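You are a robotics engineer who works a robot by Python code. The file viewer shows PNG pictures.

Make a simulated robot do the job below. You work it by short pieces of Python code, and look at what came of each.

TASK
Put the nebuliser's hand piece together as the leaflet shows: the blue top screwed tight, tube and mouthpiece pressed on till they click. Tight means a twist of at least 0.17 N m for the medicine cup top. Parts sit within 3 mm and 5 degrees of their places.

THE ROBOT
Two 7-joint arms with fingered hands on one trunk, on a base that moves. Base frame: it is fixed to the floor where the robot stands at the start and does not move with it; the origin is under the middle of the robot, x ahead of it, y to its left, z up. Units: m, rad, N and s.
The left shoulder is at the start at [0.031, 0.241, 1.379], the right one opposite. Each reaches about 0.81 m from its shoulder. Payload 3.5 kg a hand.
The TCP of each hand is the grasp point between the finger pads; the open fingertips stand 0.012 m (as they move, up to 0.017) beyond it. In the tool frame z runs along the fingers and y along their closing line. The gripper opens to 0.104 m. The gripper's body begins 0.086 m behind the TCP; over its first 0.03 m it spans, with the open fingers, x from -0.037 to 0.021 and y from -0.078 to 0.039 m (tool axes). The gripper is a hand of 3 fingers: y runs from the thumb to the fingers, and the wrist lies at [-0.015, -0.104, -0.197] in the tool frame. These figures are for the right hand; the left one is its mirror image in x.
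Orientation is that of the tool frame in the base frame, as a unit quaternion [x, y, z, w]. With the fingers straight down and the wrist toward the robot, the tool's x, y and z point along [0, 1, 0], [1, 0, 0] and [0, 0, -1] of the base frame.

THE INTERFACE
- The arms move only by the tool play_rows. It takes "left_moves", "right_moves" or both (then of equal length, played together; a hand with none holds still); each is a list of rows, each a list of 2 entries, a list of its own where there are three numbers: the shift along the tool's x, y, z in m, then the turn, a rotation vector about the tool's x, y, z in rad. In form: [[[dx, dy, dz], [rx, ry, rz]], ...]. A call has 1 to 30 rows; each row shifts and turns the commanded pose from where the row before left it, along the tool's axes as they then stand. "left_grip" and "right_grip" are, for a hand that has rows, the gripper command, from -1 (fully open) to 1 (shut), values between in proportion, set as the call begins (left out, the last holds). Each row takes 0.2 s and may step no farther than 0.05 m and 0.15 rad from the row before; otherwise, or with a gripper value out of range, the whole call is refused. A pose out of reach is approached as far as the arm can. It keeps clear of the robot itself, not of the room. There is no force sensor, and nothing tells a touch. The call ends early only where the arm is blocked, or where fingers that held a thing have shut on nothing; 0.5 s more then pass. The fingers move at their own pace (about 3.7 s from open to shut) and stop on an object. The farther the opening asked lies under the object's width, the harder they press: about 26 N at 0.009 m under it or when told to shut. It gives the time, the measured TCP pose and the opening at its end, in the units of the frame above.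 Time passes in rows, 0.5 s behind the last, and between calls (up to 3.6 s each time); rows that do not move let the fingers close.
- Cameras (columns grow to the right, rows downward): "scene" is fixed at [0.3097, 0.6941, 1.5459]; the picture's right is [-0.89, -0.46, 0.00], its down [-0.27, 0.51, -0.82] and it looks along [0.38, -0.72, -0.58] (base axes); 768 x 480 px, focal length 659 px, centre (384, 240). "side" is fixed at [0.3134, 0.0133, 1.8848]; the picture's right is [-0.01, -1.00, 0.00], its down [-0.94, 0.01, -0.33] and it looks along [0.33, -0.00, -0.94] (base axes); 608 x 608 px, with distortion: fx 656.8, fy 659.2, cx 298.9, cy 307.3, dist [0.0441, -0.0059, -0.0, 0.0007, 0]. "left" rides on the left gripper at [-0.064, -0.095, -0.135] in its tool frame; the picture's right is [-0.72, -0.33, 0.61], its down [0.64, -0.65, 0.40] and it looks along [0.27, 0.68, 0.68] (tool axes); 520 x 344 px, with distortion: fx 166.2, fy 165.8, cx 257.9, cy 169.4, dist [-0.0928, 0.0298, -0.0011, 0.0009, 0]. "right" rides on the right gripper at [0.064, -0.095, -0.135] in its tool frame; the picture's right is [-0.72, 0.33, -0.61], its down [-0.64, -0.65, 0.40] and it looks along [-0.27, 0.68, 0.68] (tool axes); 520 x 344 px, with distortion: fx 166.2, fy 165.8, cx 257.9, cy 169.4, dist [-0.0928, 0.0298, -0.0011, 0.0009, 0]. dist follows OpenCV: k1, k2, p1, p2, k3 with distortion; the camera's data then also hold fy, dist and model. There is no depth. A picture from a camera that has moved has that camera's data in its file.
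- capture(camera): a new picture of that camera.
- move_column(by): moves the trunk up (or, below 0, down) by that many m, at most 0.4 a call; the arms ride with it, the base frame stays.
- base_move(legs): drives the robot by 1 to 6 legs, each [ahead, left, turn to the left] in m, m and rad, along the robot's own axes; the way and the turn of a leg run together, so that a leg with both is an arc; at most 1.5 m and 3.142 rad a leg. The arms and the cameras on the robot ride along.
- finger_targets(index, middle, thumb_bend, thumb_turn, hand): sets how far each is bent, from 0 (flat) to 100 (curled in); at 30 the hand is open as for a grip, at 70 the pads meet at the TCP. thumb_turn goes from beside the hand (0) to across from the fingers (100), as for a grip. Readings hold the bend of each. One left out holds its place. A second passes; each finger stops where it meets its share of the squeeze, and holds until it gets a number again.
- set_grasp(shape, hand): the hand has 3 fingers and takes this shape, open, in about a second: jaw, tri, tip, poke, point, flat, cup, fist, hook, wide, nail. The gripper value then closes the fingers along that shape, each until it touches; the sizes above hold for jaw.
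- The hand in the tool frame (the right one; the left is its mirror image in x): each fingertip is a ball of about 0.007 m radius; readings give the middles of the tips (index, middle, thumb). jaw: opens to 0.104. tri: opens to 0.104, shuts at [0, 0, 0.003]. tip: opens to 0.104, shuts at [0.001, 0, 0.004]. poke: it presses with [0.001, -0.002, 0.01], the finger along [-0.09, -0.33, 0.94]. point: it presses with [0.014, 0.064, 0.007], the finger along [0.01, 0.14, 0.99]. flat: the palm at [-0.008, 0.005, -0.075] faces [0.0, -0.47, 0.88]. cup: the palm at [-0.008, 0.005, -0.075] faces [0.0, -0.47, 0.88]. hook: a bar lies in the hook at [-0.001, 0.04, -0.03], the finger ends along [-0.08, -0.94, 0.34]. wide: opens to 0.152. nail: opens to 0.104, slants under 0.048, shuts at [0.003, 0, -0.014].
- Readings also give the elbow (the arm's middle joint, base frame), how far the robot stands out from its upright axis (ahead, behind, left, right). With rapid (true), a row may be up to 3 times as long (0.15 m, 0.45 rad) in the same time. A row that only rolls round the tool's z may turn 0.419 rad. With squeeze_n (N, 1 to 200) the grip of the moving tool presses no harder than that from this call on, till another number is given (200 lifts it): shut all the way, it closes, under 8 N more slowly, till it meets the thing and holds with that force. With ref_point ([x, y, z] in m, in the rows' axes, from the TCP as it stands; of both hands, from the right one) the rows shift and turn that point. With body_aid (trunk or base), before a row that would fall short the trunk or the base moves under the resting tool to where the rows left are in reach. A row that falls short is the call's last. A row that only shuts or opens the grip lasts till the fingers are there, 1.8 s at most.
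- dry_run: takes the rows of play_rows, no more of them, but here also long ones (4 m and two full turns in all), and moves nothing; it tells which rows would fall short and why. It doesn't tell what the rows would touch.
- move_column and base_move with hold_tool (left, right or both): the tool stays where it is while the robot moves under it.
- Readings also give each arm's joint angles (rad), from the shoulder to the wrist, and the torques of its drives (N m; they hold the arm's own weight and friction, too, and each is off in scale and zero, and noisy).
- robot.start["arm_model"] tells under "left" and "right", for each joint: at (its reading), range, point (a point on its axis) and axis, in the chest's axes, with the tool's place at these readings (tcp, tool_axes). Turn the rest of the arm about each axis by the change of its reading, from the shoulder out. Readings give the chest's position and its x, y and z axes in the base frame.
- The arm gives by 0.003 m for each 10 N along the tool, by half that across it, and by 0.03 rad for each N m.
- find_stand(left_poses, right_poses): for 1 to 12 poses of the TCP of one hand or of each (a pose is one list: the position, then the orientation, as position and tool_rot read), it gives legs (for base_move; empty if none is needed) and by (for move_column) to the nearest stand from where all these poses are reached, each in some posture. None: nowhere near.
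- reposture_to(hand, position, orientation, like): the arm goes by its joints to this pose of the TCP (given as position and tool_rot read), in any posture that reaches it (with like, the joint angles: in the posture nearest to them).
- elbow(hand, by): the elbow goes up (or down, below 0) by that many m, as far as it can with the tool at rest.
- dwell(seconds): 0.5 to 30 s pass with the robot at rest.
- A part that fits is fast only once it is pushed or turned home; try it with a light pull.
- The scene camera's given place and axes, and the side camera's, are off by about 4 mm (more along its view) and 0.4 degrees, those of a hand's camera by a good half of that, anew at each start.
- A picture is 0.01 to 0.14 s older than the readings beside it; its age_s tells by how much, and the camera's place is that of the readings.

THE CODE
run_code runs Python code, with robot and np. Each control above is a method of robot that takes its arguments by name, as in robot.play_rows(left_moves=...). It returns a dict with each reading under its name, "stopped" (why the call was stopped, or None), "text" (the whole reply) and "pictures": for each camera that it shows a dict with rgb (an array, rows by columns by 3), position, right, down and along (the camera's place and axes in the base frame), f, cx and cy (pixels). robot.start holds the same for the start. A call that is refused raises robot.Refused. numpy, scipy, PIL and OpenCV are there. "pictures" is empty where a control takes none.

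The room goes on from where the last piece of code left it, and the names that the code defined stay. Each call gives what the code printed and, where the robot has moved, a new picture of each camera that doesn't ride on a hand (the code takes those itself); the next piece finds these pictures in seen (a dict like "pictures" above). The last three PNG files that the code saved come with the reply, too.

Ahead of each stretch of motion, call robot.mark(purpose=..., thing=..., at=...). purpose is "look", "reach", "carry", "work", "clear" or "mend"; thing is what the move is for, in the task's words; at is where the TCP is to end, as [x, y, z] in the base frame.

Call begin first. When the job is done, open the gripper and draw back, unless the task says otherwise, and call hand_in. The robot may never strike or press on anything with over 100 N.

Request:
begin()

```text
The code runs in /workdir/runs/start0.
time: 0.0
left_position: [0.3603, 0.2465, 1.1114]
left_tool_rot: [0.707, 0.707, -0.001, -0.001]
left_grip_width: 0.1036
left_shape: jaw
left_bend: [30.0, 30.0, 30.0, 97.0]
left_fingertips: [[-0.0057, 0.058, 0.0026], [0.0111, 0.0591, 0.0046], [-0.0004, -0.0585, 0.0023]]
left_joint angles: [0.138, 0.389, -0.073, 2.51, 0.309, -1.902, 0.374]
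left_joint torques: [6.04, 3.54, 1.12, 2.35, -0.13, 0.66, 0.03]
left_elbow: [0.0883, 0.3535, 1.1009]
right_position: [0.459, -0.1564, 1.1622]
right_tool_rot: [0.707, 0.707, 0.0, 0.0]
right_grip_width: 0.1035
right_shape: jaw
right_bend: [30.0, 30.0, 30.0, 97.0]
right_fingertips: [[0.0062, 0.0583, 0.0034], [-0.0111, 0.059, 0.0045], [-0.0008, -0.0598, 0.0018]]
right_joint angles: [0.581, 0.099, -0.316, 2.131, 0.072, -2.009, 0.354]
right_joint torques: [8.75, -0.35, 0.81, 3.56, -0.17, 0.36, -0.06]
right_elbow: [0.2115, -0.2599, 1.1354]
trunk travel left (down, up): [-0.473, 0.281]
robot x, y, heading: [0.0017, 0.0024, -0.004]
stands out: [0.536, 0.24, 0.416, 0.321]
chest position: [0.0114, 0.0003, 1.3793]
chest axes: [[0.9995, 0.0, -0.0306], [0.0, 1.0, 0.0], [0.0306, 0.0, 0.9995]]
at 0 s; pictures: scene, side
```

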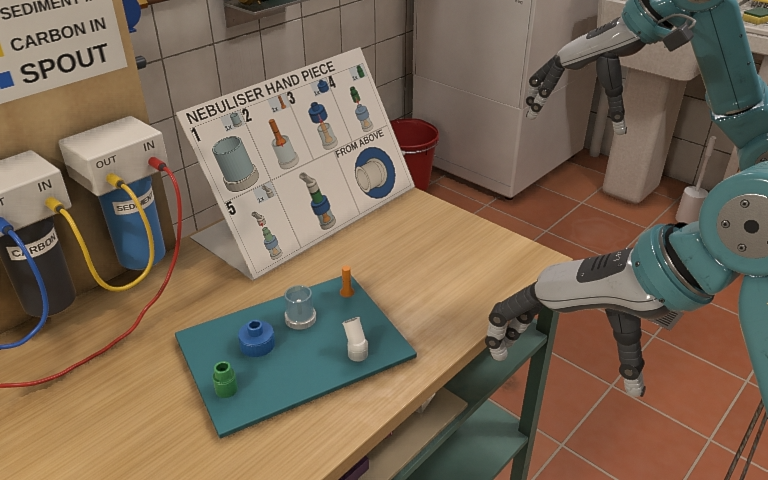

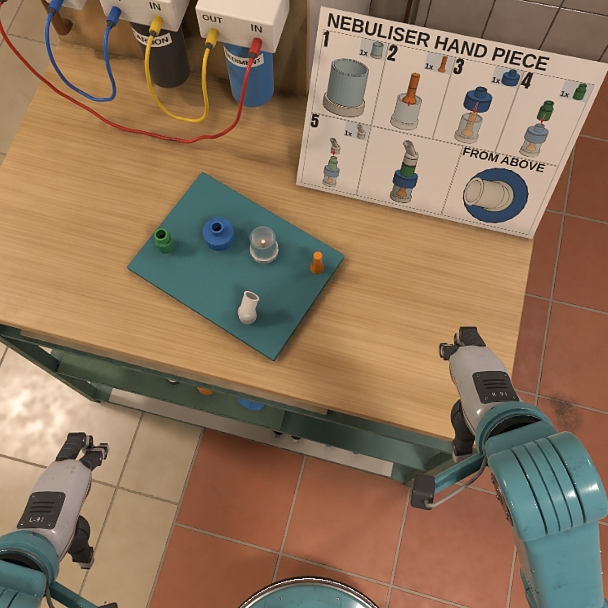

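```python
from PIL import Image
import cv2, json
print(robot.start.keys())
for k,v in robot.start.items():
    if k not in('pictures','text'): print(k,v)
P=robot.start['pictures']
for c in P:
    print(c,{k:v for k,v in P[c].items() if k!='rgb'})
def crop(p,box,s,name):
    im=Image.fromarray(p['rgb']).crop(box); im=im.resize((int(im.width*s),int(im.height*s)),Image.LANCZOS); im.save(name)
crop(P['side'],(290,0,608,245),4,'a.png')
crop(P['scene'],(170,40,420,285),4.5,'b.png')
```

```text
dict_keys(['stopped', 'text', 'time', 'left_position', 'left_tool_rot', 'left_grip_width', 'left_shape', 'left_bend', 'left_fingertips', 'left_joint angles', 'left_joint torques', 'left_elbow', 'right_position', 'right_tool_rot', 'right_grip_width', 'right_shape', 'right_bend', 'right_fingertips', 'right_joint angles', 'right_joint torques', 'right_elbow', 'trunk travel left (down, up)', 'robot x, y, heading', 'stands out', 'chest position', 'chest axes', 'pictures', 'arm_model'])
stopped None
time 0.0
left_position [0.3603, 0.2465, 1.1114]
left_tool_rot [0.707, 0.707, -0.001, -0.001]
left_grip_width 0.1036
left_shape jaw
left_bend [30.0, 30.0, 30.0, 97.0]
left_fingertips [[-0.0057, 0.058, 0.0026], [0.0111, 0.0591, 0.0046], [-0.0004, -0.0585, 0.0023]]
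left_joint angles [0.138, 0.389, -0.073, 2.51, 0.309, -1.902, 0.374]
left_joint torques [6.04, 3.54, 1.12, 2.35, -0.13, 0.66, 0.03]
left_elbow [0.0883, 0.3535, 1.1009]
right_position [0.459, -0.1564, 1.1622]
right_tool_rot [0.707, 0.707, 0.0, 0.0]
right_grip_width 0.1035
right_shape jaw
right_bend [30.0, 30.0, 30.0, 97.0]
right_fingertips [[0.0062, 0.0583, 0.0034], [-0.0111, 0.059, 0.0045], [-0.0008, -0.0598, 0.0018]]
right_joint angles [0.581, 0.099, -0.316, 2.131, 0.072, -2.009, 0.354]
right_joint torques [8.75, -0.35, 0.81, 3.56, -0.17, 0.36, -0.06]
right_elbow [0.2115, -0.2599, 1.1354]
trunk travel left (down, up) [-0.473, 0.281]
robot x, y, heading [0.0017, 0.0024, -0.004]
stands out [0.536, 0.24, 0.416, 0.321]
chest position [0.0114, 0.0003, 1.3793]
chest axes [[0.9995, 0.0, -0.0306], [0.0, 1.0, 0.0], [0.0306, 0.0, 0.9995]]
arm_model {'left': {'at': [0.13771, 0.38834, -0.07313, 2.50996, 0.30875, -1.90276, 0.37437], 'range': [[-1.15192, 2.96706], [-0.40143, 2.56563], [-2.56563, 2.56563], [0.03491, 2.51327], [-2.86234, 2.86234], [-2.00713, 2.00713], [-3.00197, 3.00197]], 'point': [[0.02, 0.1735, 0.0], [0.02, 0.2405, 0.0], [0.0315, 0.2748, -0.0829], [0.0868, 0.3528, -0.2733], [0.155, 0.3269, -0.2147], [0.2464, 0.2614, -0.0624], [0.2808, 0.2614, -0.1053]], 'axis': [[0.0, -1.0, 0.0], [0.9905, 0.0, 0.1373], [-0.127, -0.3787, 0.9167], [-0.0206, -0.923, -0.3842], [-0.483, 0.3456, -0.8045], [-0.2856, -0.9307, -0.2284], [-0.6251, 0.0003, 0.7805]], 'slides': [False, False, False, False, False, False, False], 'tcp': [0.3566, 0.2463, -0.2564], 'tool_axes': [[0.0003, 1.0, -0.0002], [0.9996, -0.0003, 0.0295], [0.0295, -0.0002, -0.9996]]}, 'right': {'at': [0.58189, 0.10001, -0.31538, 2.13052, 0.07191, -2.0087, 0.35483], 'range': [[-1.15192, 2.96706], [-0.40143, 2.56563], [-2.56563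, 2.56563], [0.03491, 2.51327], [-2.86234, 2.86234], [-2.00713, 2.00713], [-3.00197, 3.00197]], 'point': [[0.02, -0.1735, 0.0], [0.02, -0.2405, 0.0], [0.0695, -0.2496, -0.0752], [0.2082, -0.2617, -0.2364], [0.2693, -0.2314, -0.1723], [0.3445, -0.1719, -0.0091], [0.3789, -0.1719, -0.052]], 'axis': [[0.0, -1.0, 0.0], [-0.8354, 0.0, -0.5496], [0.5469, -0.0998, -0.8312], [0.207, -0.9459, 0.2498], [0.397, 0.3146, 0.8622], [0.2708, -0.9378, 0.2174], [0.6259, -0.0001, -0.7799]], 'slides': [False, False, False, False, False, False, False], 'tcp': [0.4549, -0.1568, -0.203], 'tool_axes': [[0.0001, 1.0, 0.0], [0.9995, -0.0001, 0.0305], [0.0305, 0.0, -0.9995]]}}
scene {'position': array([0.3097, 0.6941, 1.5459]), 'right': array([-0.8863, -0.4631,  0.    ]), 'down': array([-0.2678,  0.5126, -0.8158]), 'along': array([ 0.3778, -0.7231, -0.5783]), 'f': 659.4, 'cx': 384.0, 'cy': 240.0, 'age_s': 0.034}
right {'position': array([ 0.3641, -0.0937,  1.2968]), 'right': array([ 0.3251, -0.7194,  0.6138]), 'down': array([-0.6537, -0.6401, -0.4039]), 'along': array([ 0.6834, -0.2699, -0.6783]), 'f': 166.2, 'cx': 257.9, 'cy': 169.4, 'fy': 165.8, 'dist': array([-0.0928,  0.0298, -0.0011,  0.0009,  0.    ]), 'model': 'radial', 'age_s': 0.034}
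left {'position': array([0.2647, 0.1818, 1.247 ]), 'right': array([-0.3266, -0.7202, -0.6121]), 'down': array([-0.6537,  0.6398, -0.404 ]), 'along': array([ 0.6827,  0.2682, -0.6797]), 'f': 166.2, 'cx': 257.9, 'cy': 169.4, 'fy': 165.8, 'dist': array([-0.0928,  0.0298, -0.0011,  0.0009,  0.    ]), 'model': 'radial', 'age_s': 0.052}
side {'position': array([0.3134, 0.0133, 1.8848]), 'right': array([-0.0073, -1.    ,  0.    ]), 'down': array([-0.9432,  0.0069, -0.3321]), 'along': array([ 0.332 , -0.0024, -0.9433]), 'f': 656.8, 'cx': 298.9, 'cy': 307.3, 'fy': 659.2, 'dist': array([ 0.0441, -0.0059, -0.    ,  0.0007,  0.    ]), 'model': 'radial', 'age_s': 0.042}
at 0 s; pictures: a.png, b.png
```

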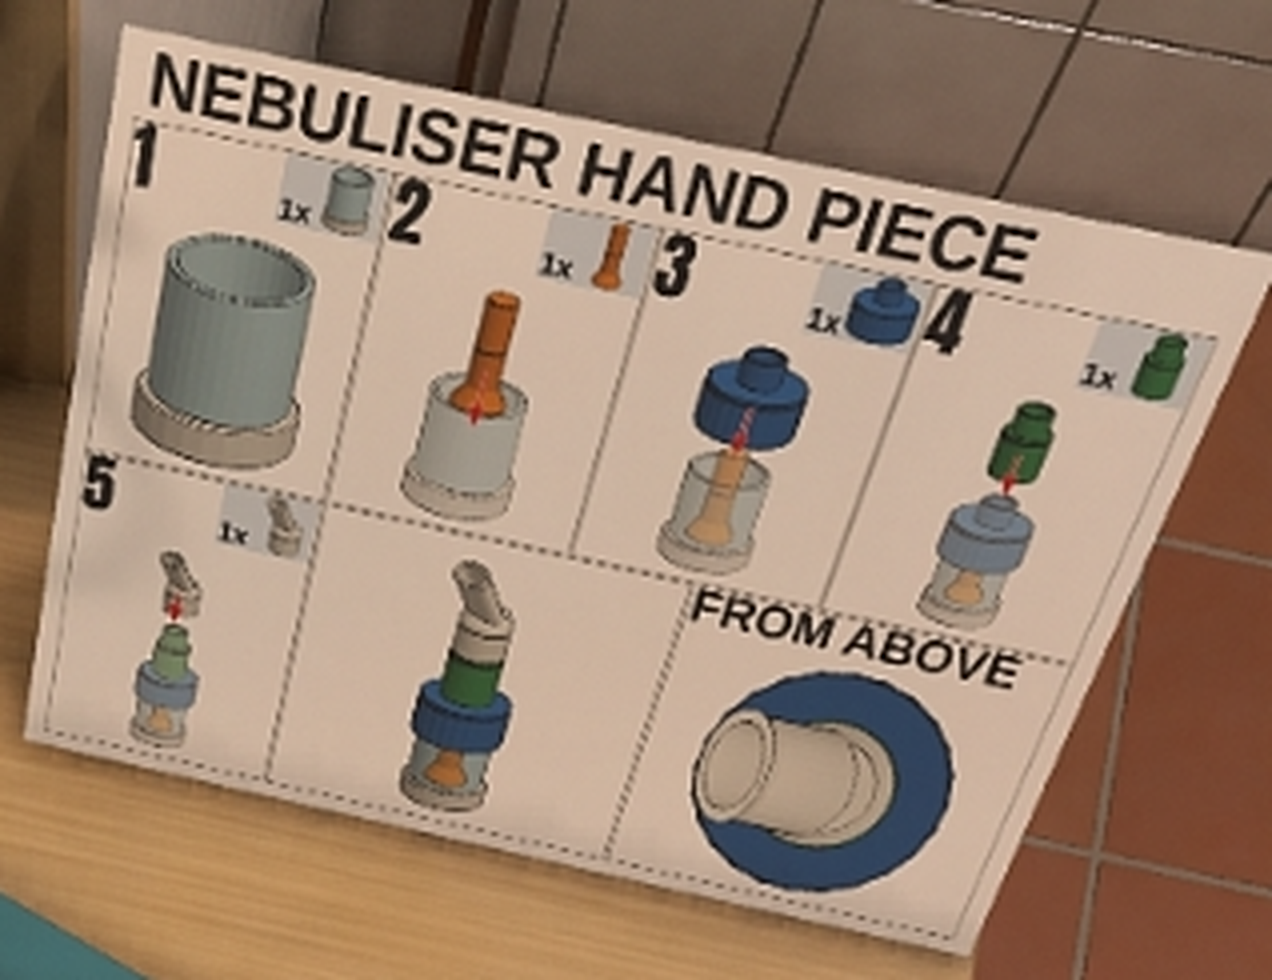

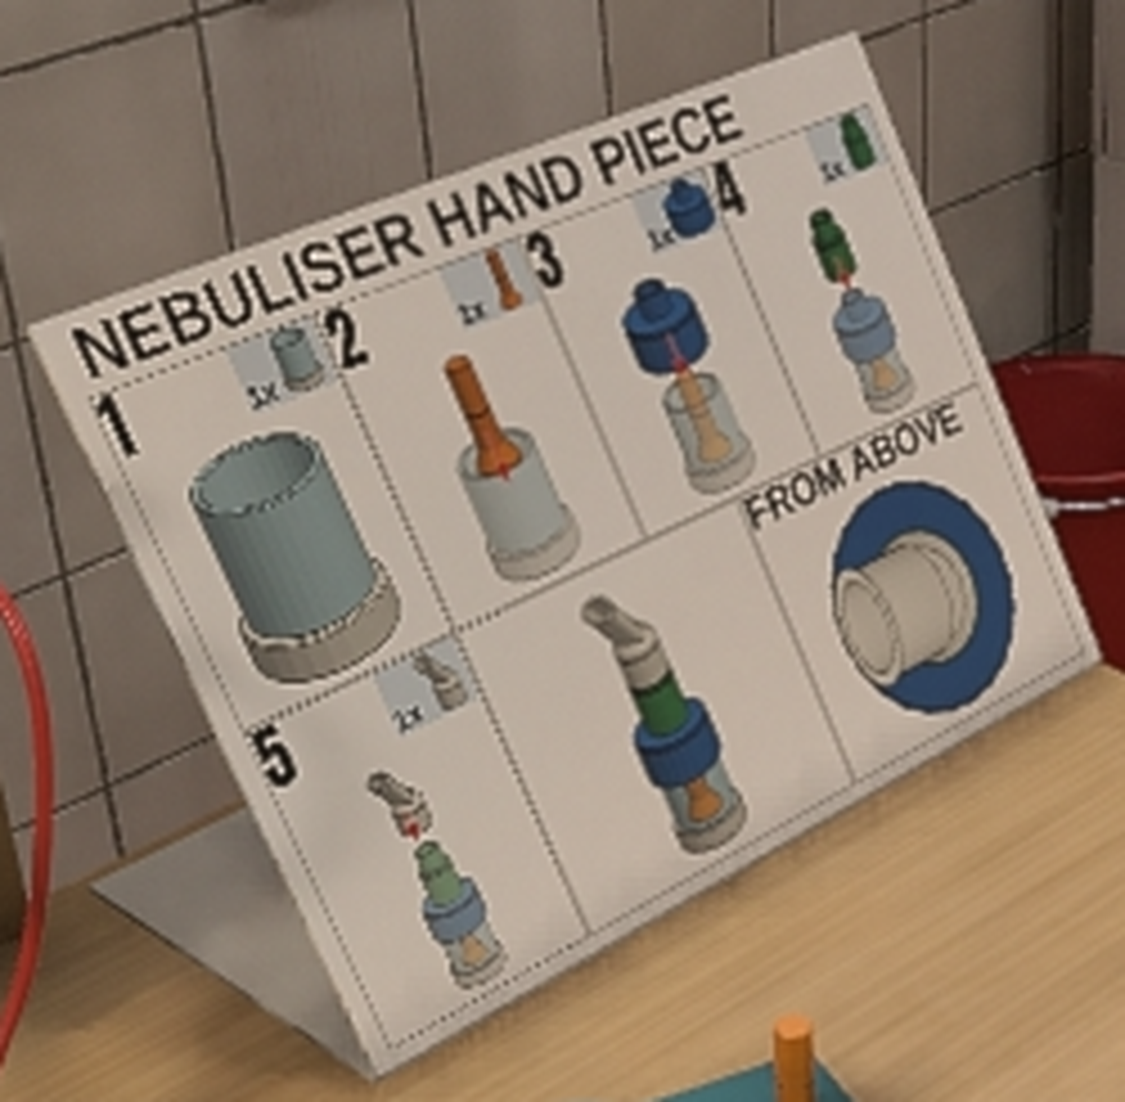

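```python
def cap(c,n=1):
    ps=[robot.capture(camera=c)['pictures'][c] for i in range(n)]
    p=dict(ps[-1]); p['rgb']=np.clip(np.mean([q['rgb'].astype(float) for q in ps],0)+.5,0,255).astype(np.uint8); return p
S0=cap('scene',6); D0=cap('side',6)
def crop(p,box,s,name=None,grid=10):
    im=Image.fromarray(p['rgb']).crop(box); im=im.resize((int(im.width*s),int(im.height*s)),Image.BICUBIC)
    a=np.array(im)
    if grid:
        for x in range((box[0]//grid+1)*grid,box[2],grid):
            X=int((x-box[0]+.5)*s); cv2.line(a,(X,0),(X,8),(255,255,0),1); cv2.putText(a,str(x),(X-12,20),0,.4,(255,255,0),1)
        for y in range((box[1]//grid+1)*grid,box[3],grid):
            Y=int((y-box[1]+.5)*s); cv2.line(a,(0,Y),(8,Y),(255,255,0),1); cv2.putText(a,str(y),(10,Y+4),0,.4,(255,255,0),1)
    if name: Image.fromarray(a).save(name)
    return a
crop(S0,(200,255,390,410),7,'a.png');crop(D0,(140,205,340,335),7,'b.png')
print(robot.capture(camera='side')['time'])
```

```text
Traceback (most recent call last):
  File "code2", line 17, in <module>
    print(robot.capture(camera='side')['time'])
          ~~~~~~~~~~~~~~~~~~~~~~~~~~~~^^^^^^^^
KeyError: 'time'
at 0 s; pictures: a.png, b.png
```

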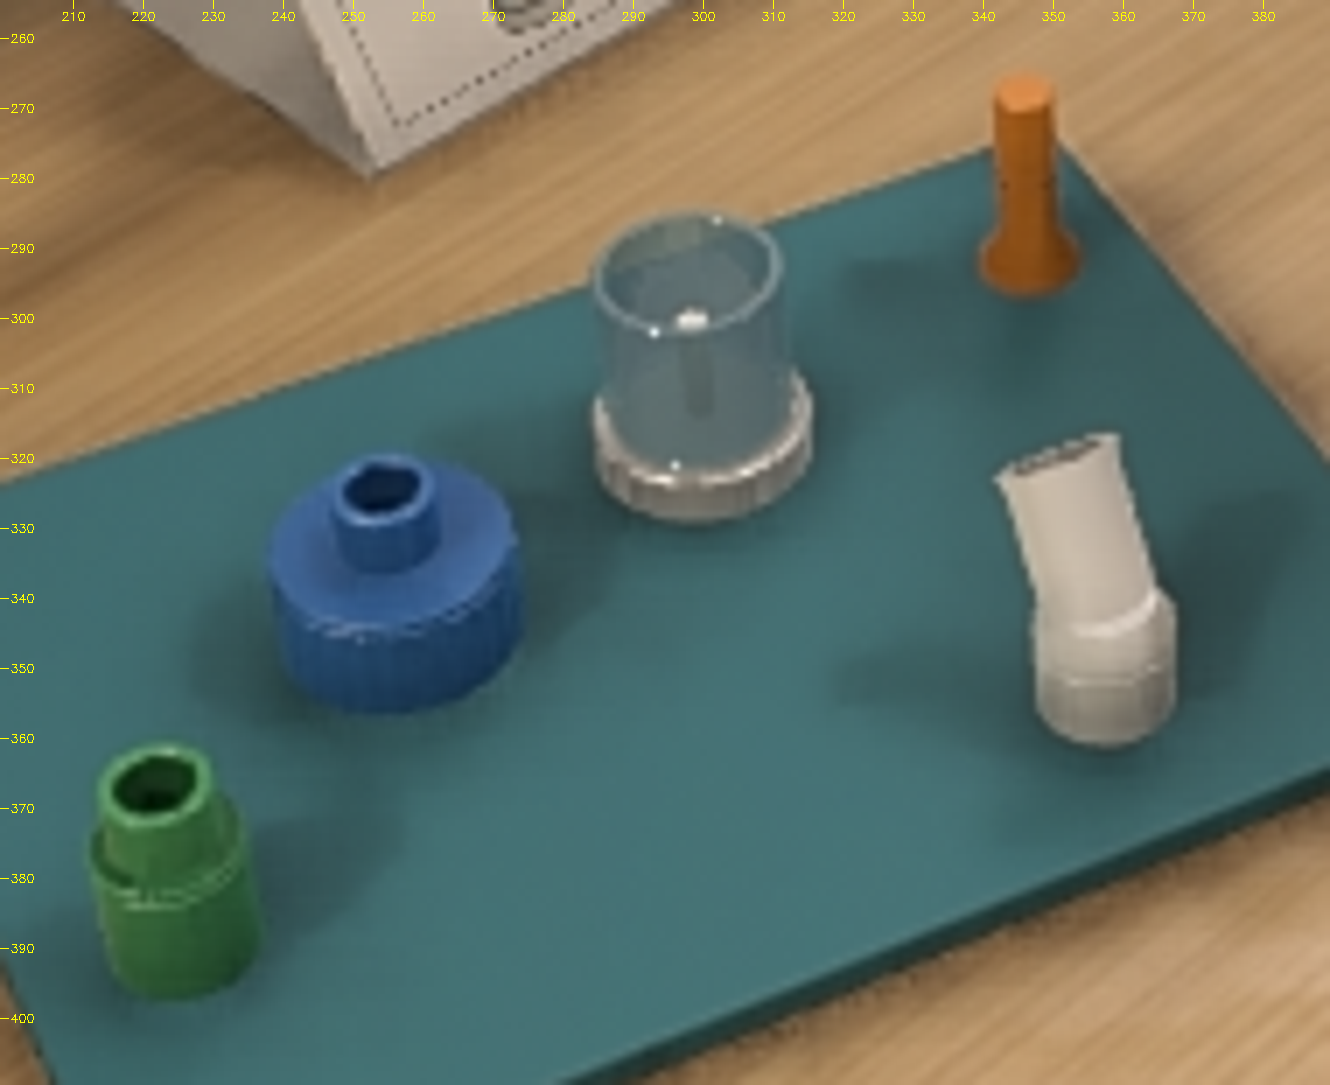

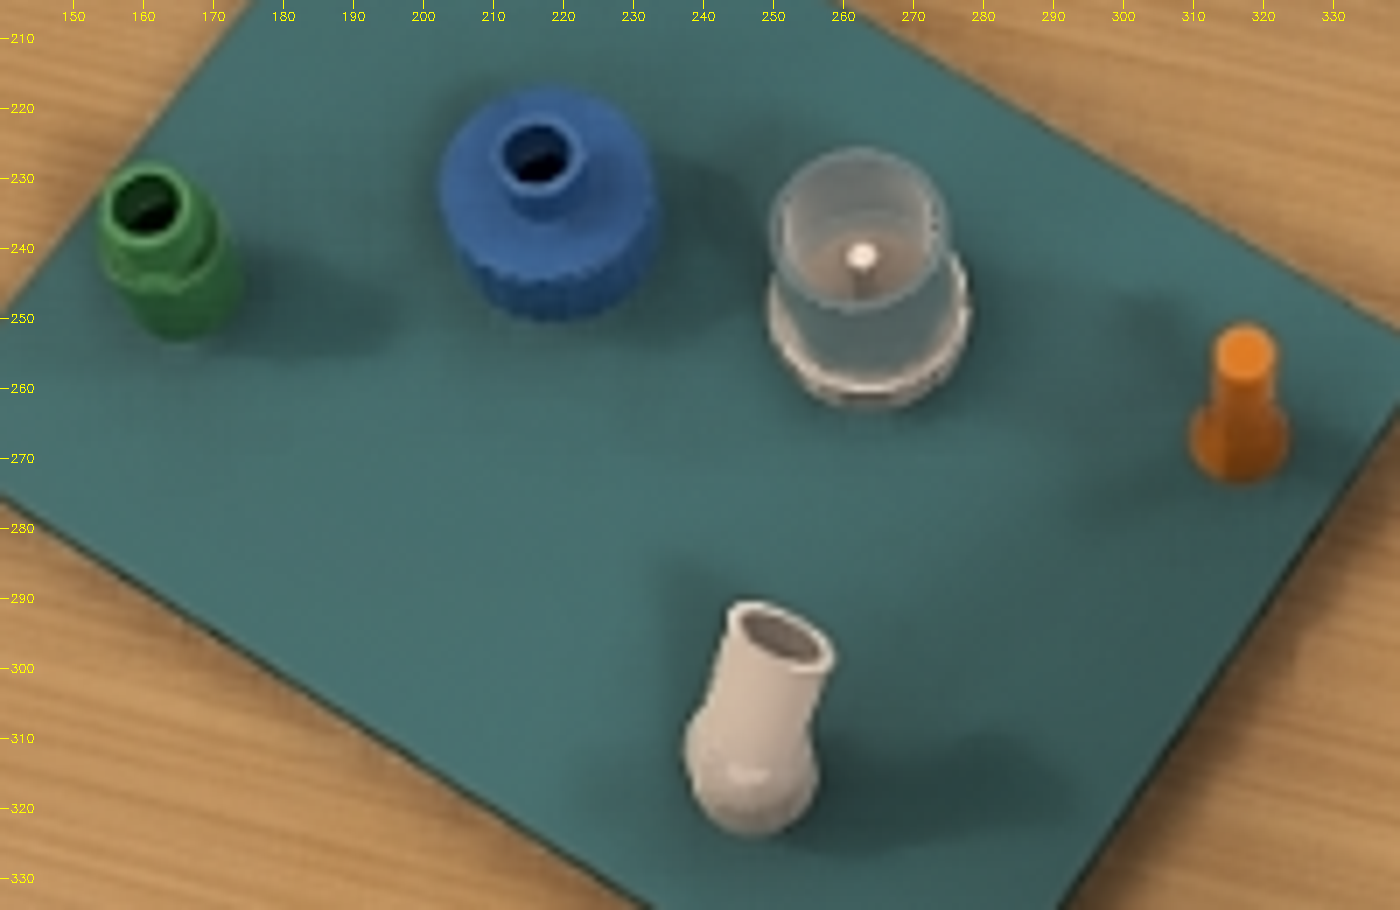

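```python
from scipy.spatial.transform import Rotation as Rot
from scipy.optimize import least_squares
np.set_printoptions(precision=4,suppress=True,linewidth=150)
def KD(p):
    K=np.array([[p['f'],0,p['cx']],[0,p.get('fy',p['f']),p['cy']],[0,0,1.]]); d=np.array(p.get('dist',np.zeros(5)),float); return K,d
def CR(p): return np.array([p['right'],p['down'],p['along']],float)
def proj(p,X):
    X=np.atleast_2d(np.array(X,float)); K,d=KD(p); Y=(X-p['position'])@CR(p).T
    x=Y[:,0]/Y[:,2]; y=Y[:,1]/Y[:,2]; r2=x*x+y*y; k=1+d[0]*r2+d[1]*r2*r2+d[4]*r2**3
    xd=x*k+2*d[2]*x*y+d[3]*(r2+2*x*x); yd=y*k+d[2]*(r2+2*y*y)+2*d[3]*x*y
    return np.c_[K[0,0]*xd+K[0,2],K[1,1]*yd+K[1,2]]
def ray(p,uv):
    K,d=KD(p); q=cv2.undistortPointsIter(np.array([[uv]],float),K,d,None,None,(3,100,1e-9))[0,0]
    v=CR(p).T@np.array([q[0],q[1],1]); return v/np.linalg.norm(v)
def tri(*obs):
    A=np.zeros((3,3));b=np.zeros(3)
    for p,uv in obs:
        v=ray(p,uv);M=np.eye(3)-np.outer(v,v);A+=M;b+=M@p['position']
    X=np.linalg.solve(A,b); return X,[ (proj(p,X)[0]-uv).round(2) for p,uv in obs]
def onz(p,uv,z):
    v=ray(p,uv); return p['position']+v*(z-p['position'][2])/v[2]
def a_(x,y): return (200+x/7-.5,255+y/7-.5)
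def b_(x,y): return (140+x/7-.5,205+y/7-.5)
feat={'green top':((154,785),(146,203)),'blue top':((381,487),(537,154)),'cup rim':((688,272),(860,228)),'pin':((691,320),(861,255)),'orange top':((1024,93),(1246,352)),'mouth':((1057,457),(781,637)),
'orange base':((1029,264),(1239,437)),'cup base':((703,458),(868,316)),'mouthbase':((1106,700),(754,775)),'greenbase':((184,945),(184,285)),'bluebase':((404,630),(553,222))}
for k,(a,b) in feat.items(): print(k,tri((S0,a_(*a)),(D0,b_(*b))))
for a,b in [((175.5,334.5),(203,172.5)),((351,275.5),(344,257.5)),((416,353),(275,359)),((220,433),(127.5,267.5))]: print(tri((S0,a),(D0,b)))
L0=cap('left',3);R0=cap('right',3)
crop(L0,(0,0,520,344),2.5,'a.png',50);crop(R0,(0,0,520,344),2.5,'b.png',50)
```

```text
green top (array([0.7939, 0.2403, 0.8926]), [array([ 0.01, -0.04]), array([-0.02,  0.08])])
blue top (array([0.8086, 0.1486, 0.8887]), [array([0.25, 0.09]), array([-0.08, -0.14])])
cup rim (array([0.7836, 0.0703, 0.8988]), [array([0.1 , 0.01]), array([-0.03, -0.  ])])
pin (array([0.7833, 0.0709, 0.8854]), [array([0.3 , 0.11]), array([-0.08, -0.21])])
orange top (array([ 0.752 , -0.0203,  0.8971]), [array([0.13, 0.02]), array([-0.04, -0.05])])
mouth (array([0.6807, 0.0872, 0.9013]), [array([0.42, 0.16]), array([-0.09, -0.33])])
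orange base (array([ 0.7522, -0.0199,  0.8462]), [array([0.23, 0.07]), array([-0.06, -0.16])])
cup base (array([0.7847, 0.071 , 0.845 ]), [array([-0.27, -0.19]), array([0.05, 0.37])])
mouthbase (array([0.6654, 0.097 , 0.8474]), [array([0.15, 0.03]), array([-0.04, -0.06])])
greenbase (array([0.7942, 0.2402, 0.847 ]), [array([0.31, 0.12]), array([-0.09, -0.18])])
bluebase (array([0.8089, 0.1492, 0.8485]), [array([-0.35, -0.23]), array([0.07, 0.42])])
(array([0.9403, 0.1825, 0.8392]), [array([-0.3, -0.2]), array([0.08, 0.38])])
(array([ 0.7717, -0.068 ,  0.8405]), [array([0.14, 0.02]), array([-0.04, -0.06])])
(array([0.5917, 0.0505, 0.8432]), [array([0.44, 0.15]), array([-0.08, -0.35])])
(array([0.7531, 0.3028, 0.8476]), [array([0.54, 0.23]), array([-0.13, -0.36])])
at 0 s; pictures: a.png, b.png
```

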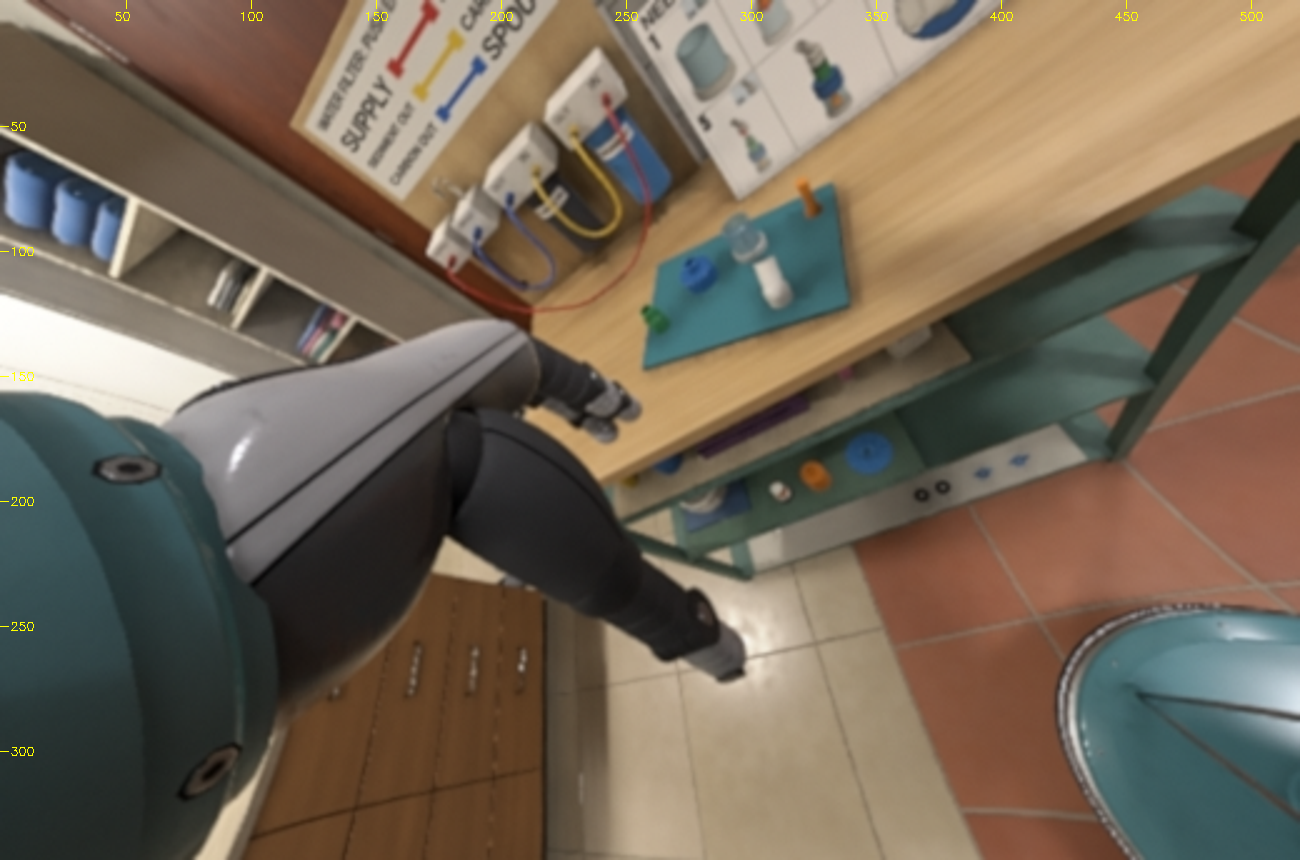

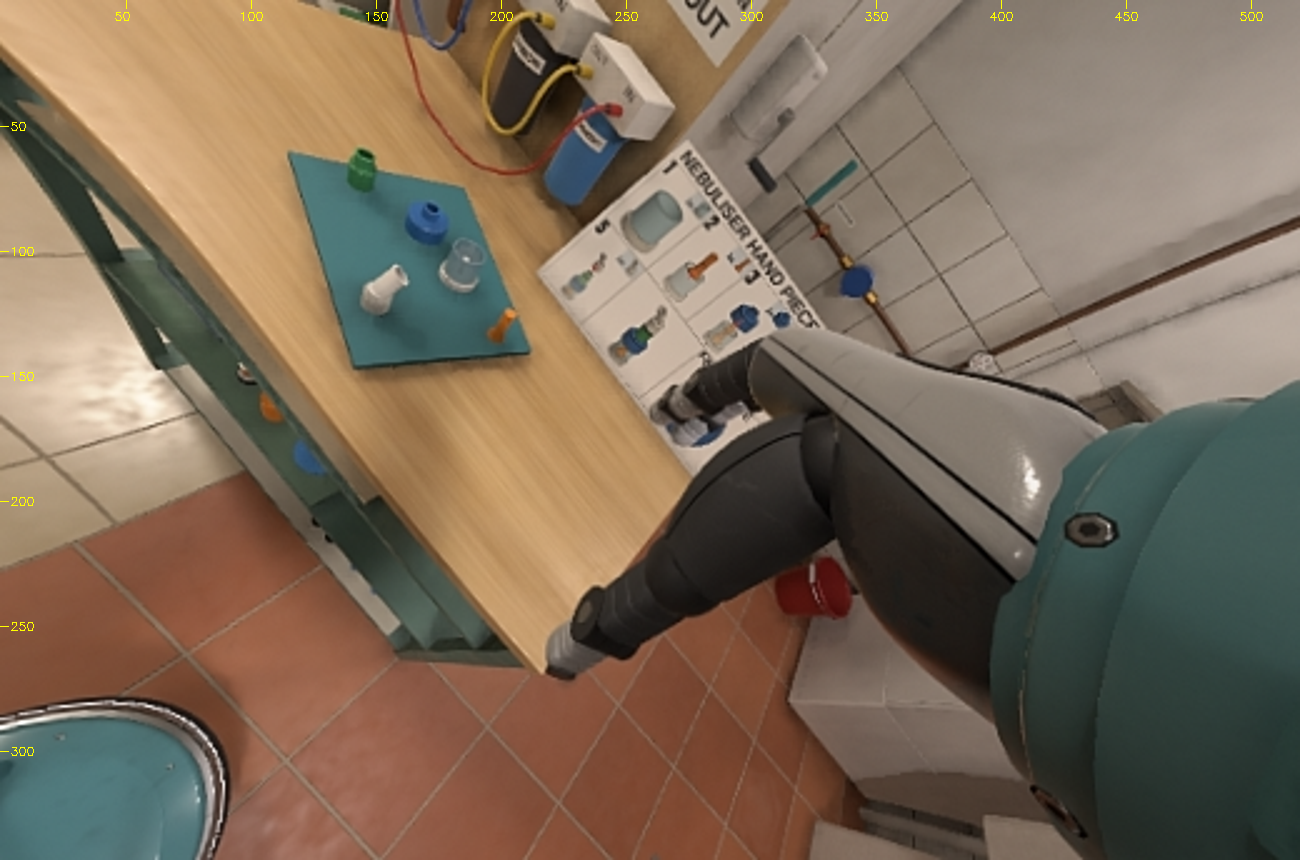

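```python
for uv in [(0,324),(200,374),(440,435),(533,238),(515,370)]: print('table',onz(D0,uv,0.838))
print('base front',onz(D0,(310,578),0.25),onz(D0,(310,578),0.3))
print('leg foot',tri((D0,(408,482)),(R0,(398/2.5,658/2.5))))
print('leaflet', tri((S0,(252.5,279)),(D0,(297,184.5))),tri((S0,(176,112)),(D0,(321,6.5))),tri((S0,(360,47)),(D0,(608,62))),tri((S0,(414,187)),(D0,(532,237))))
AM=robot.start['arm_model']
def fk(h,q,full=False):
    m=AM[h]; R=np.eye(3); t=np.zeros(3); pts=[];axs=[]
    for i in range(7):
        a=np.array(m['axis'][i]);a=a/np.linalg.norm(a); p=np.array(m['point'][i])
        pts.append(R@p+t); axs.append(R@a)
        Ri=Rot.from_rotvec(a*(q[i]-m['at'][i])).as_matrix()
        t=R@(p-Ri@p)+t; R=R@Ri
    P=R@np.array(m['tcp'])+t; T=R@np.array(m['tool_axes']).T
    return (P,T,np.array(pts),np.array(axs)) if full else (P,T)
def Rz(a): return Rot.from_rotvec([0,0,a]).as_matrix()
RD=np.array([[0,1,0],[1,0,0],[0,0,-1.]]).T
def down(yaw): return Rz(np.radians(yaw))@RD
def sideR(az,pitch):
    az,p=np.radians(az),np.radians(pitch)
    z=np.array([np.cos(az)*np.cos(p),np.sin(az)*np.cos(p),-np.sin(p)]); y=np.array([np.sin(az),-np.cos(az),0]); return np.c_[np.cross(y,z),y,z]
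def pose(P,R): return list(map(float,P))+list(map(float,Rot.from_matrix(R).as_quat()))
cup=np.array([.7836,.0705,.843])
lp=[pose(cup+[0,0,.05],down(y)) for y in (20,-30,-80)]+[pose([.794,.24,.87],down(0)),pose([.665,.097,.86],down(-60)),pose(cup+[0,0,.15],down(-40))]
rp=[pose([.752,-.02,.89],down(20)),pose(cup+[0,0,.12],down(20)),pose(cup+[0,0,.022],sideR(70,25))]
r=robot.find_stand(left_poses=lp,right_poses=rp);print(r['text'])
```

```text
table [0.6562 0.5076 0.838 ]
table [0.5682 0.1727 0.838 ]
table [ 0.4676 -0.2101  0.838 ]
table [ 0.8064 -0.3982  0.838 ]
table [ 0.5716 -0.3399  0.838 ]
base front [ 0.2336 -0.0113  0.25  ] [ 0.236  -0.0106  0.3   ]
leg foot (array([ 0.4068, -0.1841,  0.6833]), [array([2.34, 1.27]), array([-0.69, -1.34])])
leaflet (array([0.9195, 0.0127, 0.8346]), [array([0.74, 0.36]), array([-0.21, -0.69])]) (array([ 1.064 , -0.0251,  1.0996]), [array([-0.08, -0.1 ]), array([0.03, 0.22])]) (array([ 0.9554, -0.4342,  1.0994]), [array([-0.88, -0.63]), array([0.23, 1.61])]) (array([ 0.8101, -0.3989,  0.8325]), [array([-0.31, -0.2 ]), array([0.07, 0.51])])
legs: [[0.225, 0.0, 0.0]]
by: -0.3
at 0 s; pictures: scene, side
```

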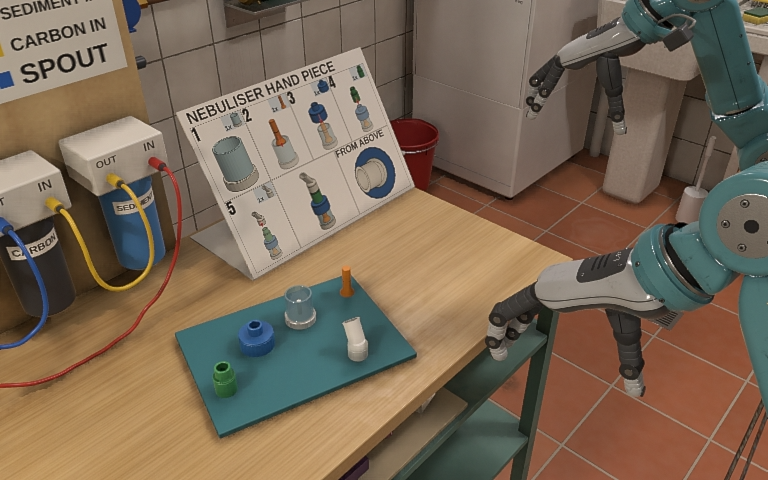

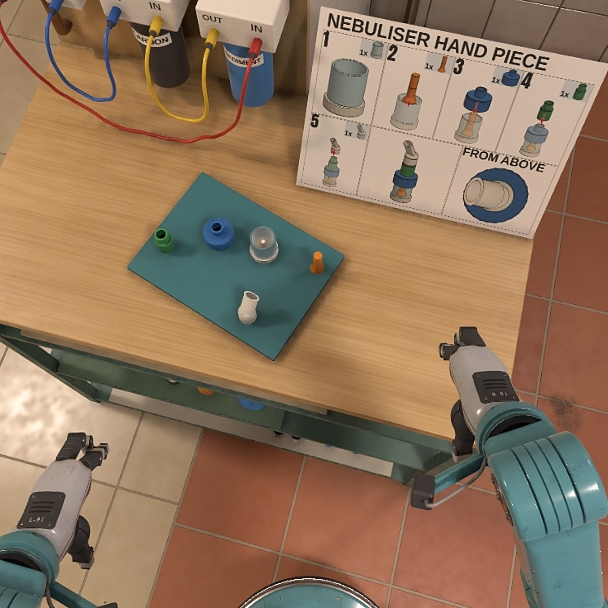

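```python
def ik(h,P,R,cp,cR,q0=None,marg=0.05):
    m=AM[h]; lo=np.array(m['range'])[:,0]+marg; hi=np.array(m['range'])[:,1]-marg
    Pc=cR.T@(np.array(P)-cp); Rc=cR.T@R
    q0=np.clip(np.array(m['at'] if q0 is None else q0),lo+1e-3,hi-1e-3)
    def f(q):
        p,T=fk(h,q); return np.r_[(p-Pc)*5,Rot.from_matrix(T@Rc.T).as_rotvec(),0.003*(q-q0)]
    def J(q):
        p,T,pts,axs=fk(h,q,True); return np.r_[5*np.cross(axs,p-pts).T,axs.T,0.003*np.eye(7)]
    s=least_squares(f,q0,jac=J,bounds=(lo,hi),max_nfev=60); return s.x,np.linalg.norm(s.fun[:6])
for (bx,by,hd) in [(0.23,0.03,0),(0.245,0.09,0),(0.245,0.09,-0.2),(0.26,0.15,-0.25)]:
  for cz in (1.28,1.2,1.12):
    cp=np.array([bx+.011,by,cz]);cR=Rz(hd)
    s=''
    q=None
    for y in range(60,-181,-15):
        q,e=ik('left',cup+[0,0,.05],down(y),cp,cR,q); s+='#' if e<.005 else '.'
    o=[ik('left',[.794,.24,.87],down(-20),cp,cR)[1],ik('left',[.809,.149,.865],down(10),cp,cR)[1],ik('left',[.665,.097,.86],down(-40),cp,cR)[1],ik('left',cup+[0,0,.16],down(-30),cp,cR)[1],
       ik('right',[.752,-.02,.89],down(20),cp,cR)[1],ik('right',cup+[0,0,.12],down(25),cp,cR)[1],ik('right',cup+[0,0,.06],down(25),cp,cR)[1],ik('right',cup+[0,0,.022],sideR(70,20),cp,cR)[1],ik('right',cup+[0,0,.022],sideR(90,20),cp,cR)[1]]
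    print(bx,by,hd,cz,s,np.round(o,3))
```

```text
0.23 0.03 0 1.28 ###########...... [0. 0. 0. 0. 0. 0. 0. 0. 0.]
0.23 0.03 0 1.2 ############..... [0. 0. 0. 0. 0. 0. 0. 0. 0.]
0.23 0.03 0 1.12 .###########..... [0. 0. 0. 0. 0. 0. 0. 0. 0.]
0.245 0.09 0 1.28 .##########...... [0. 0. 0. 0. 0. 0. 0. 0. 0.]
0.245 0.09 0 1.2 ############..... [0. 0. 0. 0. 0. 0. 0. 0. 0.]
0.245 0.09 0 1.12 ############..... [0. 0. 0. 0. 0. 0. 0. 0. 0.]
0.245 0.09 -0.2 1.28 #############.... [0. 0. 0. 0. 0. 0. 0. 0. 0.]
0.245 0.09 -0.2 1.2 .############.... [0. 0. 0. 0. 0. 0. 0. 0. 0.]
0.245 0.09 -0.2 1.12 ..############... [0. 0. 0. 0. 0. 0. 0. 0. 0.]
0.26 0.15 -0.25 1.28 #############.... [0. 0. 0. 0. 0. 0. 0. 0. 0.]
0.26 0.15 -0.25 1.2 .#############... [0. 0. 0. 0. 0. 0. 0. 0. 0.]
0.26 0.15 -0.25 1.12 ##############... [0. 0. 0. 0. 0. 0. 0. 0. 0.]
at 0 s; pictures: none, as the robot has not moved
```

```python
L0=cap('left',6);R0=cap('right',6)
ST=robot.start
VIEWS=[dict(name='v0',st=ST,left=L0,right=R0,scene=S0,side=D0)]
def show(r,keys=('time','stopped','left_position','left_tool_rot','left_grip_width','left_joint angles','left_elbow','right_position','right_tool_rot','right_grip_width','right_joint angles','right_elbow','chest position','chest axes','robot x, y, heading','stands out')):
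    for k in keys: print(k,r.get(k))
robot.mark(purpose='reach',thing='orange insert of the nebuliser',at=[0.70,-0.09,1.01])
ST=robot.move_column(by=-0.15); show(ST)
```

```text
time 2.4
stopped None
left_position [0.3657, 0.2465, 0.9373]
left_tool_rot [0.706, 0.707, -0.027, -0.026]
left_grip_width 0.1036
left_joint angles [0.145, 0.426, -0.087, 2.512, 0.332, -1.892, 0.414]
left_elbow [0.0977, 0.3637, 0.952]
right_position [0.4594, -0.156, 1.0141]
right_tool_rot [0.707, 0.707, 0.0, 0.001]
right_grip_width 0.1038
right_joint angles [0.744, 0.375, -0.527, 2.246, 0.351, -2.014, 0.719]
right_elbow [0.2475, -0.3382, 1.0151]
chest position [0.0386, -0.0005, 1.2301]
chest axes [[0.9941, 0.0, -0.1088], [0.0, 1.0, 0.0], [0.1088, 0.0, 0.9941]]
robot x, y, heading [0.0016, 0.0024, -0.004]
stands out [0.535, 0.24, 0.427, 0.407]
at 2 s; pictures: scene, side
```

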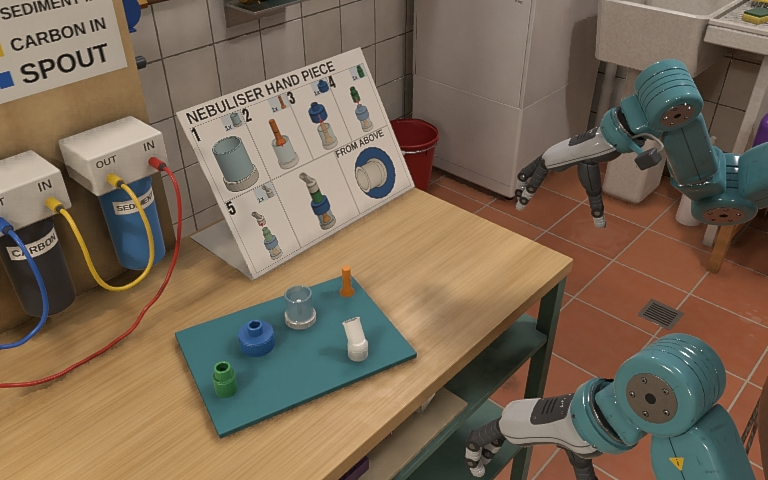

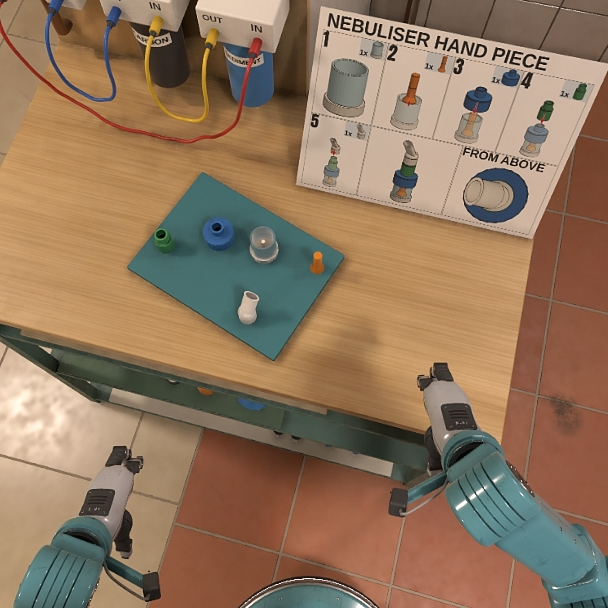

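```python
def snap(name,n=4):
    v=dict(name=name,st=ST,left=cap('left',n),right=cap('right',n),scene=cap('scene',n),side=cap('side',n)); VIEWS.append(v); return v
snap('v1')
robot.mark(purpose='reach',thing='orange insert of the nebuliser',at=[0.692,-0.096,1.014])
ST=robot.base_move(legs=[[0.233,0.06,0]]); show(ST)
V=snap('v2')
crop(V['left'],(0,0,520,344),2.5,'a.png',50);crop(V['right'],(0,0,520,344),2.5,'b.png',50)
```

```text
time 4.4
stopped None
left_position [0.5953, 0.3057, 0.9361]
left_tool_rot [0.707, 0.707, -0.027, -0.027]
left_grip_width 0.1036
left_joint angles [0.143, 0.424, -0.087, 2.512, 0.332, -1.89, 0.414]
left_elbow [0.3282, 0.4234, 0.9543]
right_position [0.6879, -0.0977, 1.0121]
right_tool_rot [0.708, 0.707, 0.0, 0.0]
right_grip_width 0.1038
right_joint angles [0.742, 0.375, -0.527, 2.244, 0.349, -2.012, 0.717]
right_elbow [0.477, -0.2776, 1.0127]
chest position [0.268, 0.0581, 1.2293]
chest axes [[0.994, -0.001, -0.1098], [0.001, 1.0, 0.0], [0.1098, -0.0001, 0.994]]
robot x, y, heading [0.2303, 0.0566, -0.003]
stands out [0.536, 0.24, 0.427, 0.407]
at 4 s; pictures: scene, side, a.png, b.png
```

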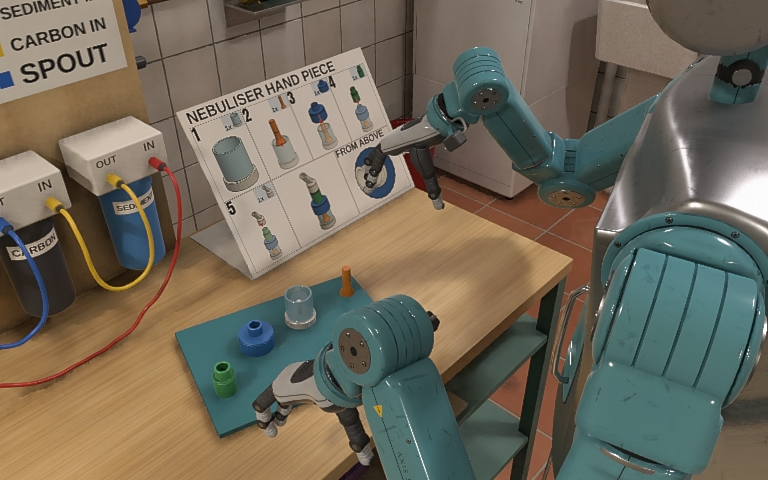

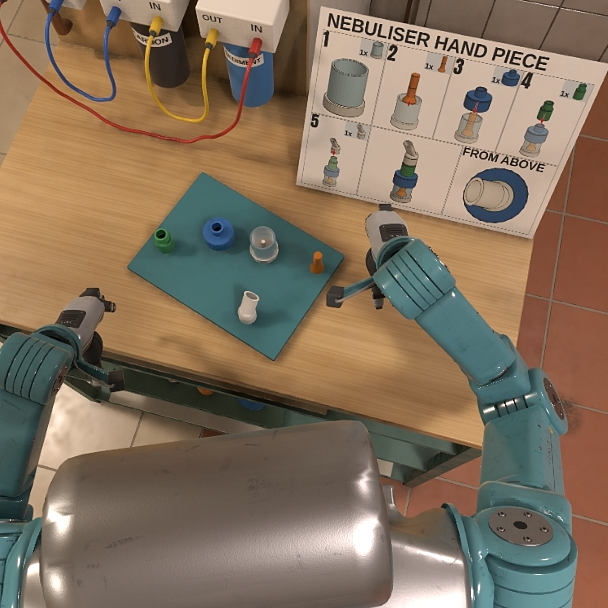

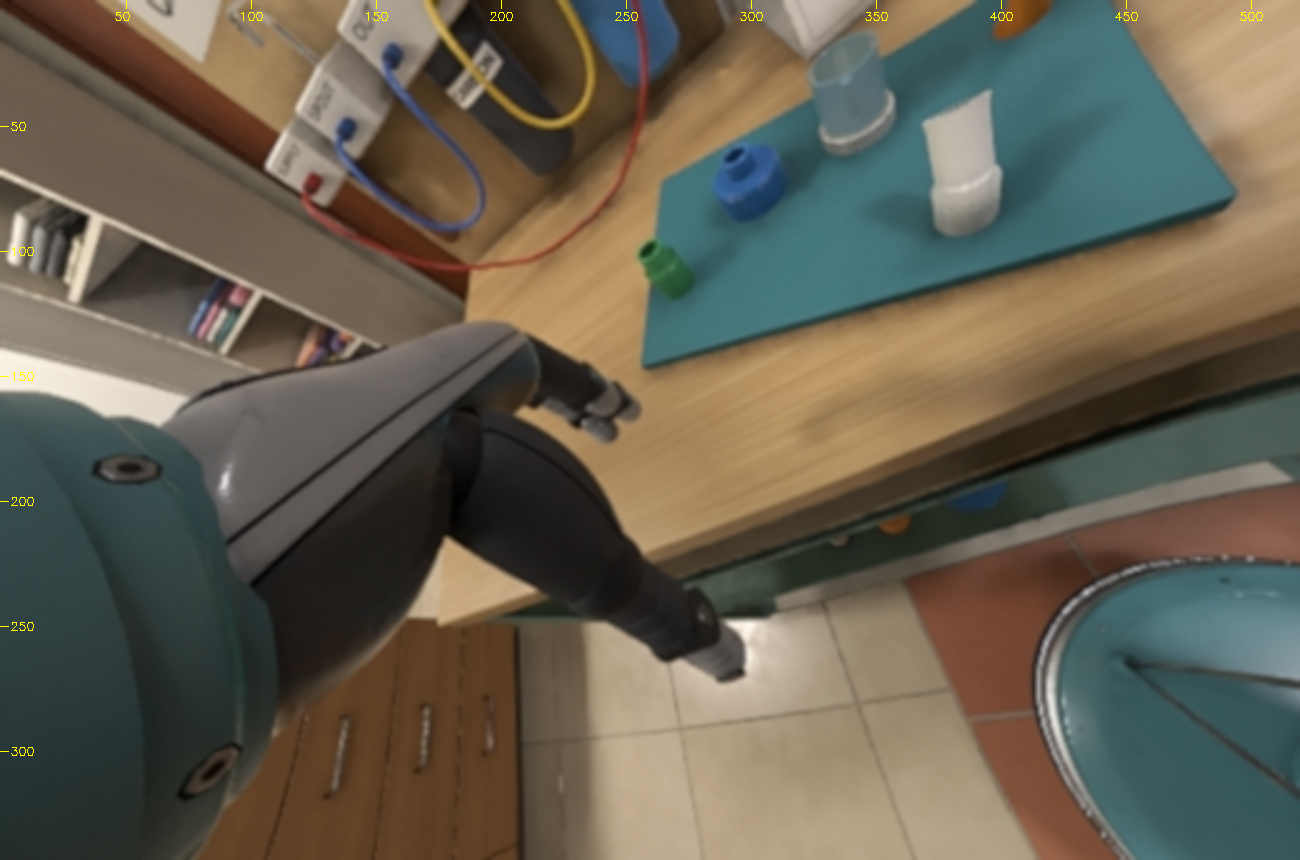

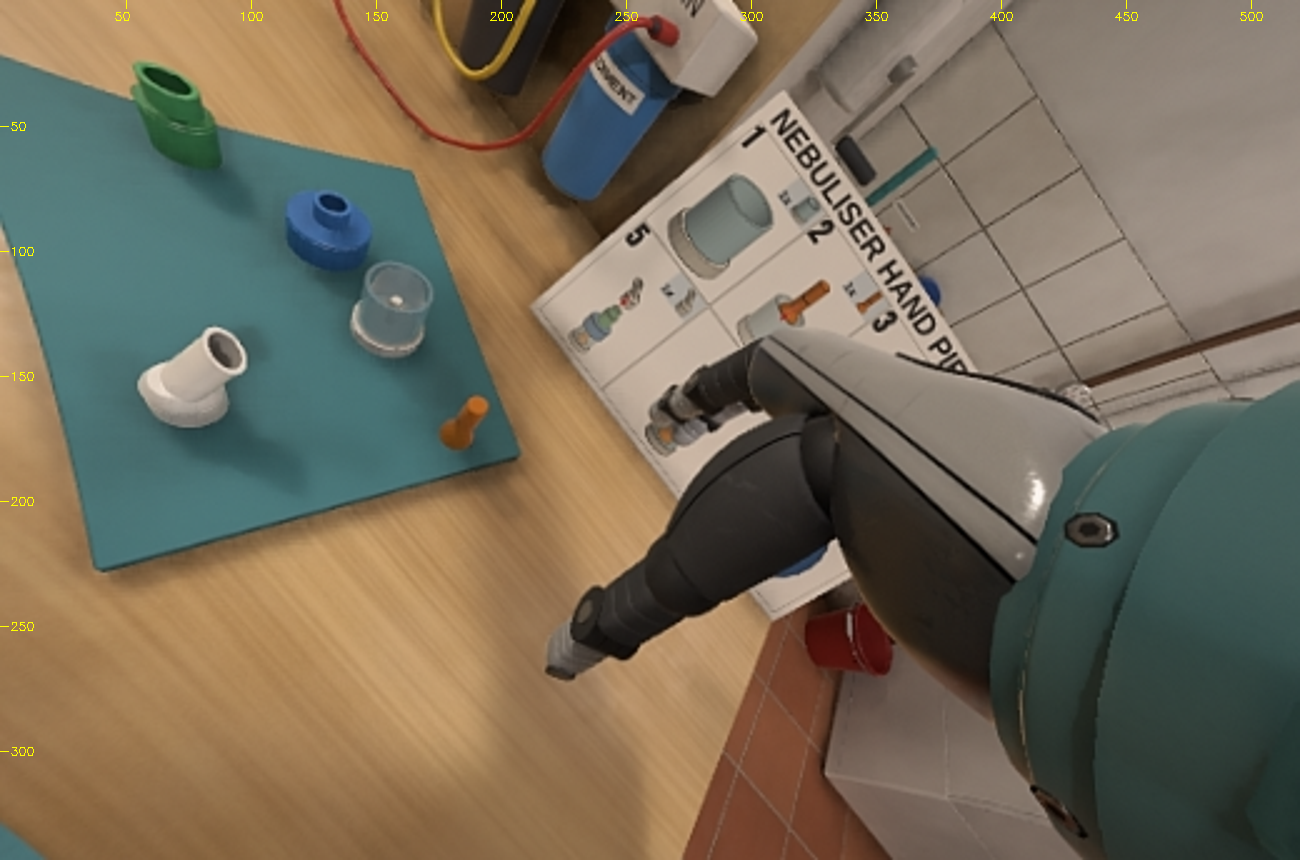

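```python
LA=np.array([0.9195,0.0127,0.8346]);LB=np.array([0.8101,-0.3989,0.8325]);LC=np.array([1.064,-0.0251,1.0996])
ex=(LB-LA);W=np.linalg.norm(ex);ex/=W;ey=LC-LA;ey-=ex*(ey@ex);H=np.linalg.norm(ey);ey/=H;print(W,H)
def rect(p,O,ex,ey,u0,u1,v0,v1,res):
    us=np.arange(u0,u1,res);vs=np.arange(v1,v0,-res);U,Vv=np.meshgrid(us,vs)
    X=O+U.reshape(-1,1)*ex+Vv.reshape(-1,1)*ey; uv=proj(p,X).astype(np.float32)
    return cv2.remap(p['rgb'],uv[:,0].reshape(U.shape),uv[:,1].reshape(U.shape),cv2.INTER_CUBIC)
a=rect(D0,LA,ex,ey,0.1,0.42,0.0,0.27,0.00022);Image.fromarray(a).save('a.png')
crop(V['right'],(40,15,215,190),7,'b.png')
crop(V['left'],(245,0,425,130),7,'c.png')
```

```text
0.4258959145143329 0.30418827339426663
at 4 s; pictures: a.png, b.png, c.png
```

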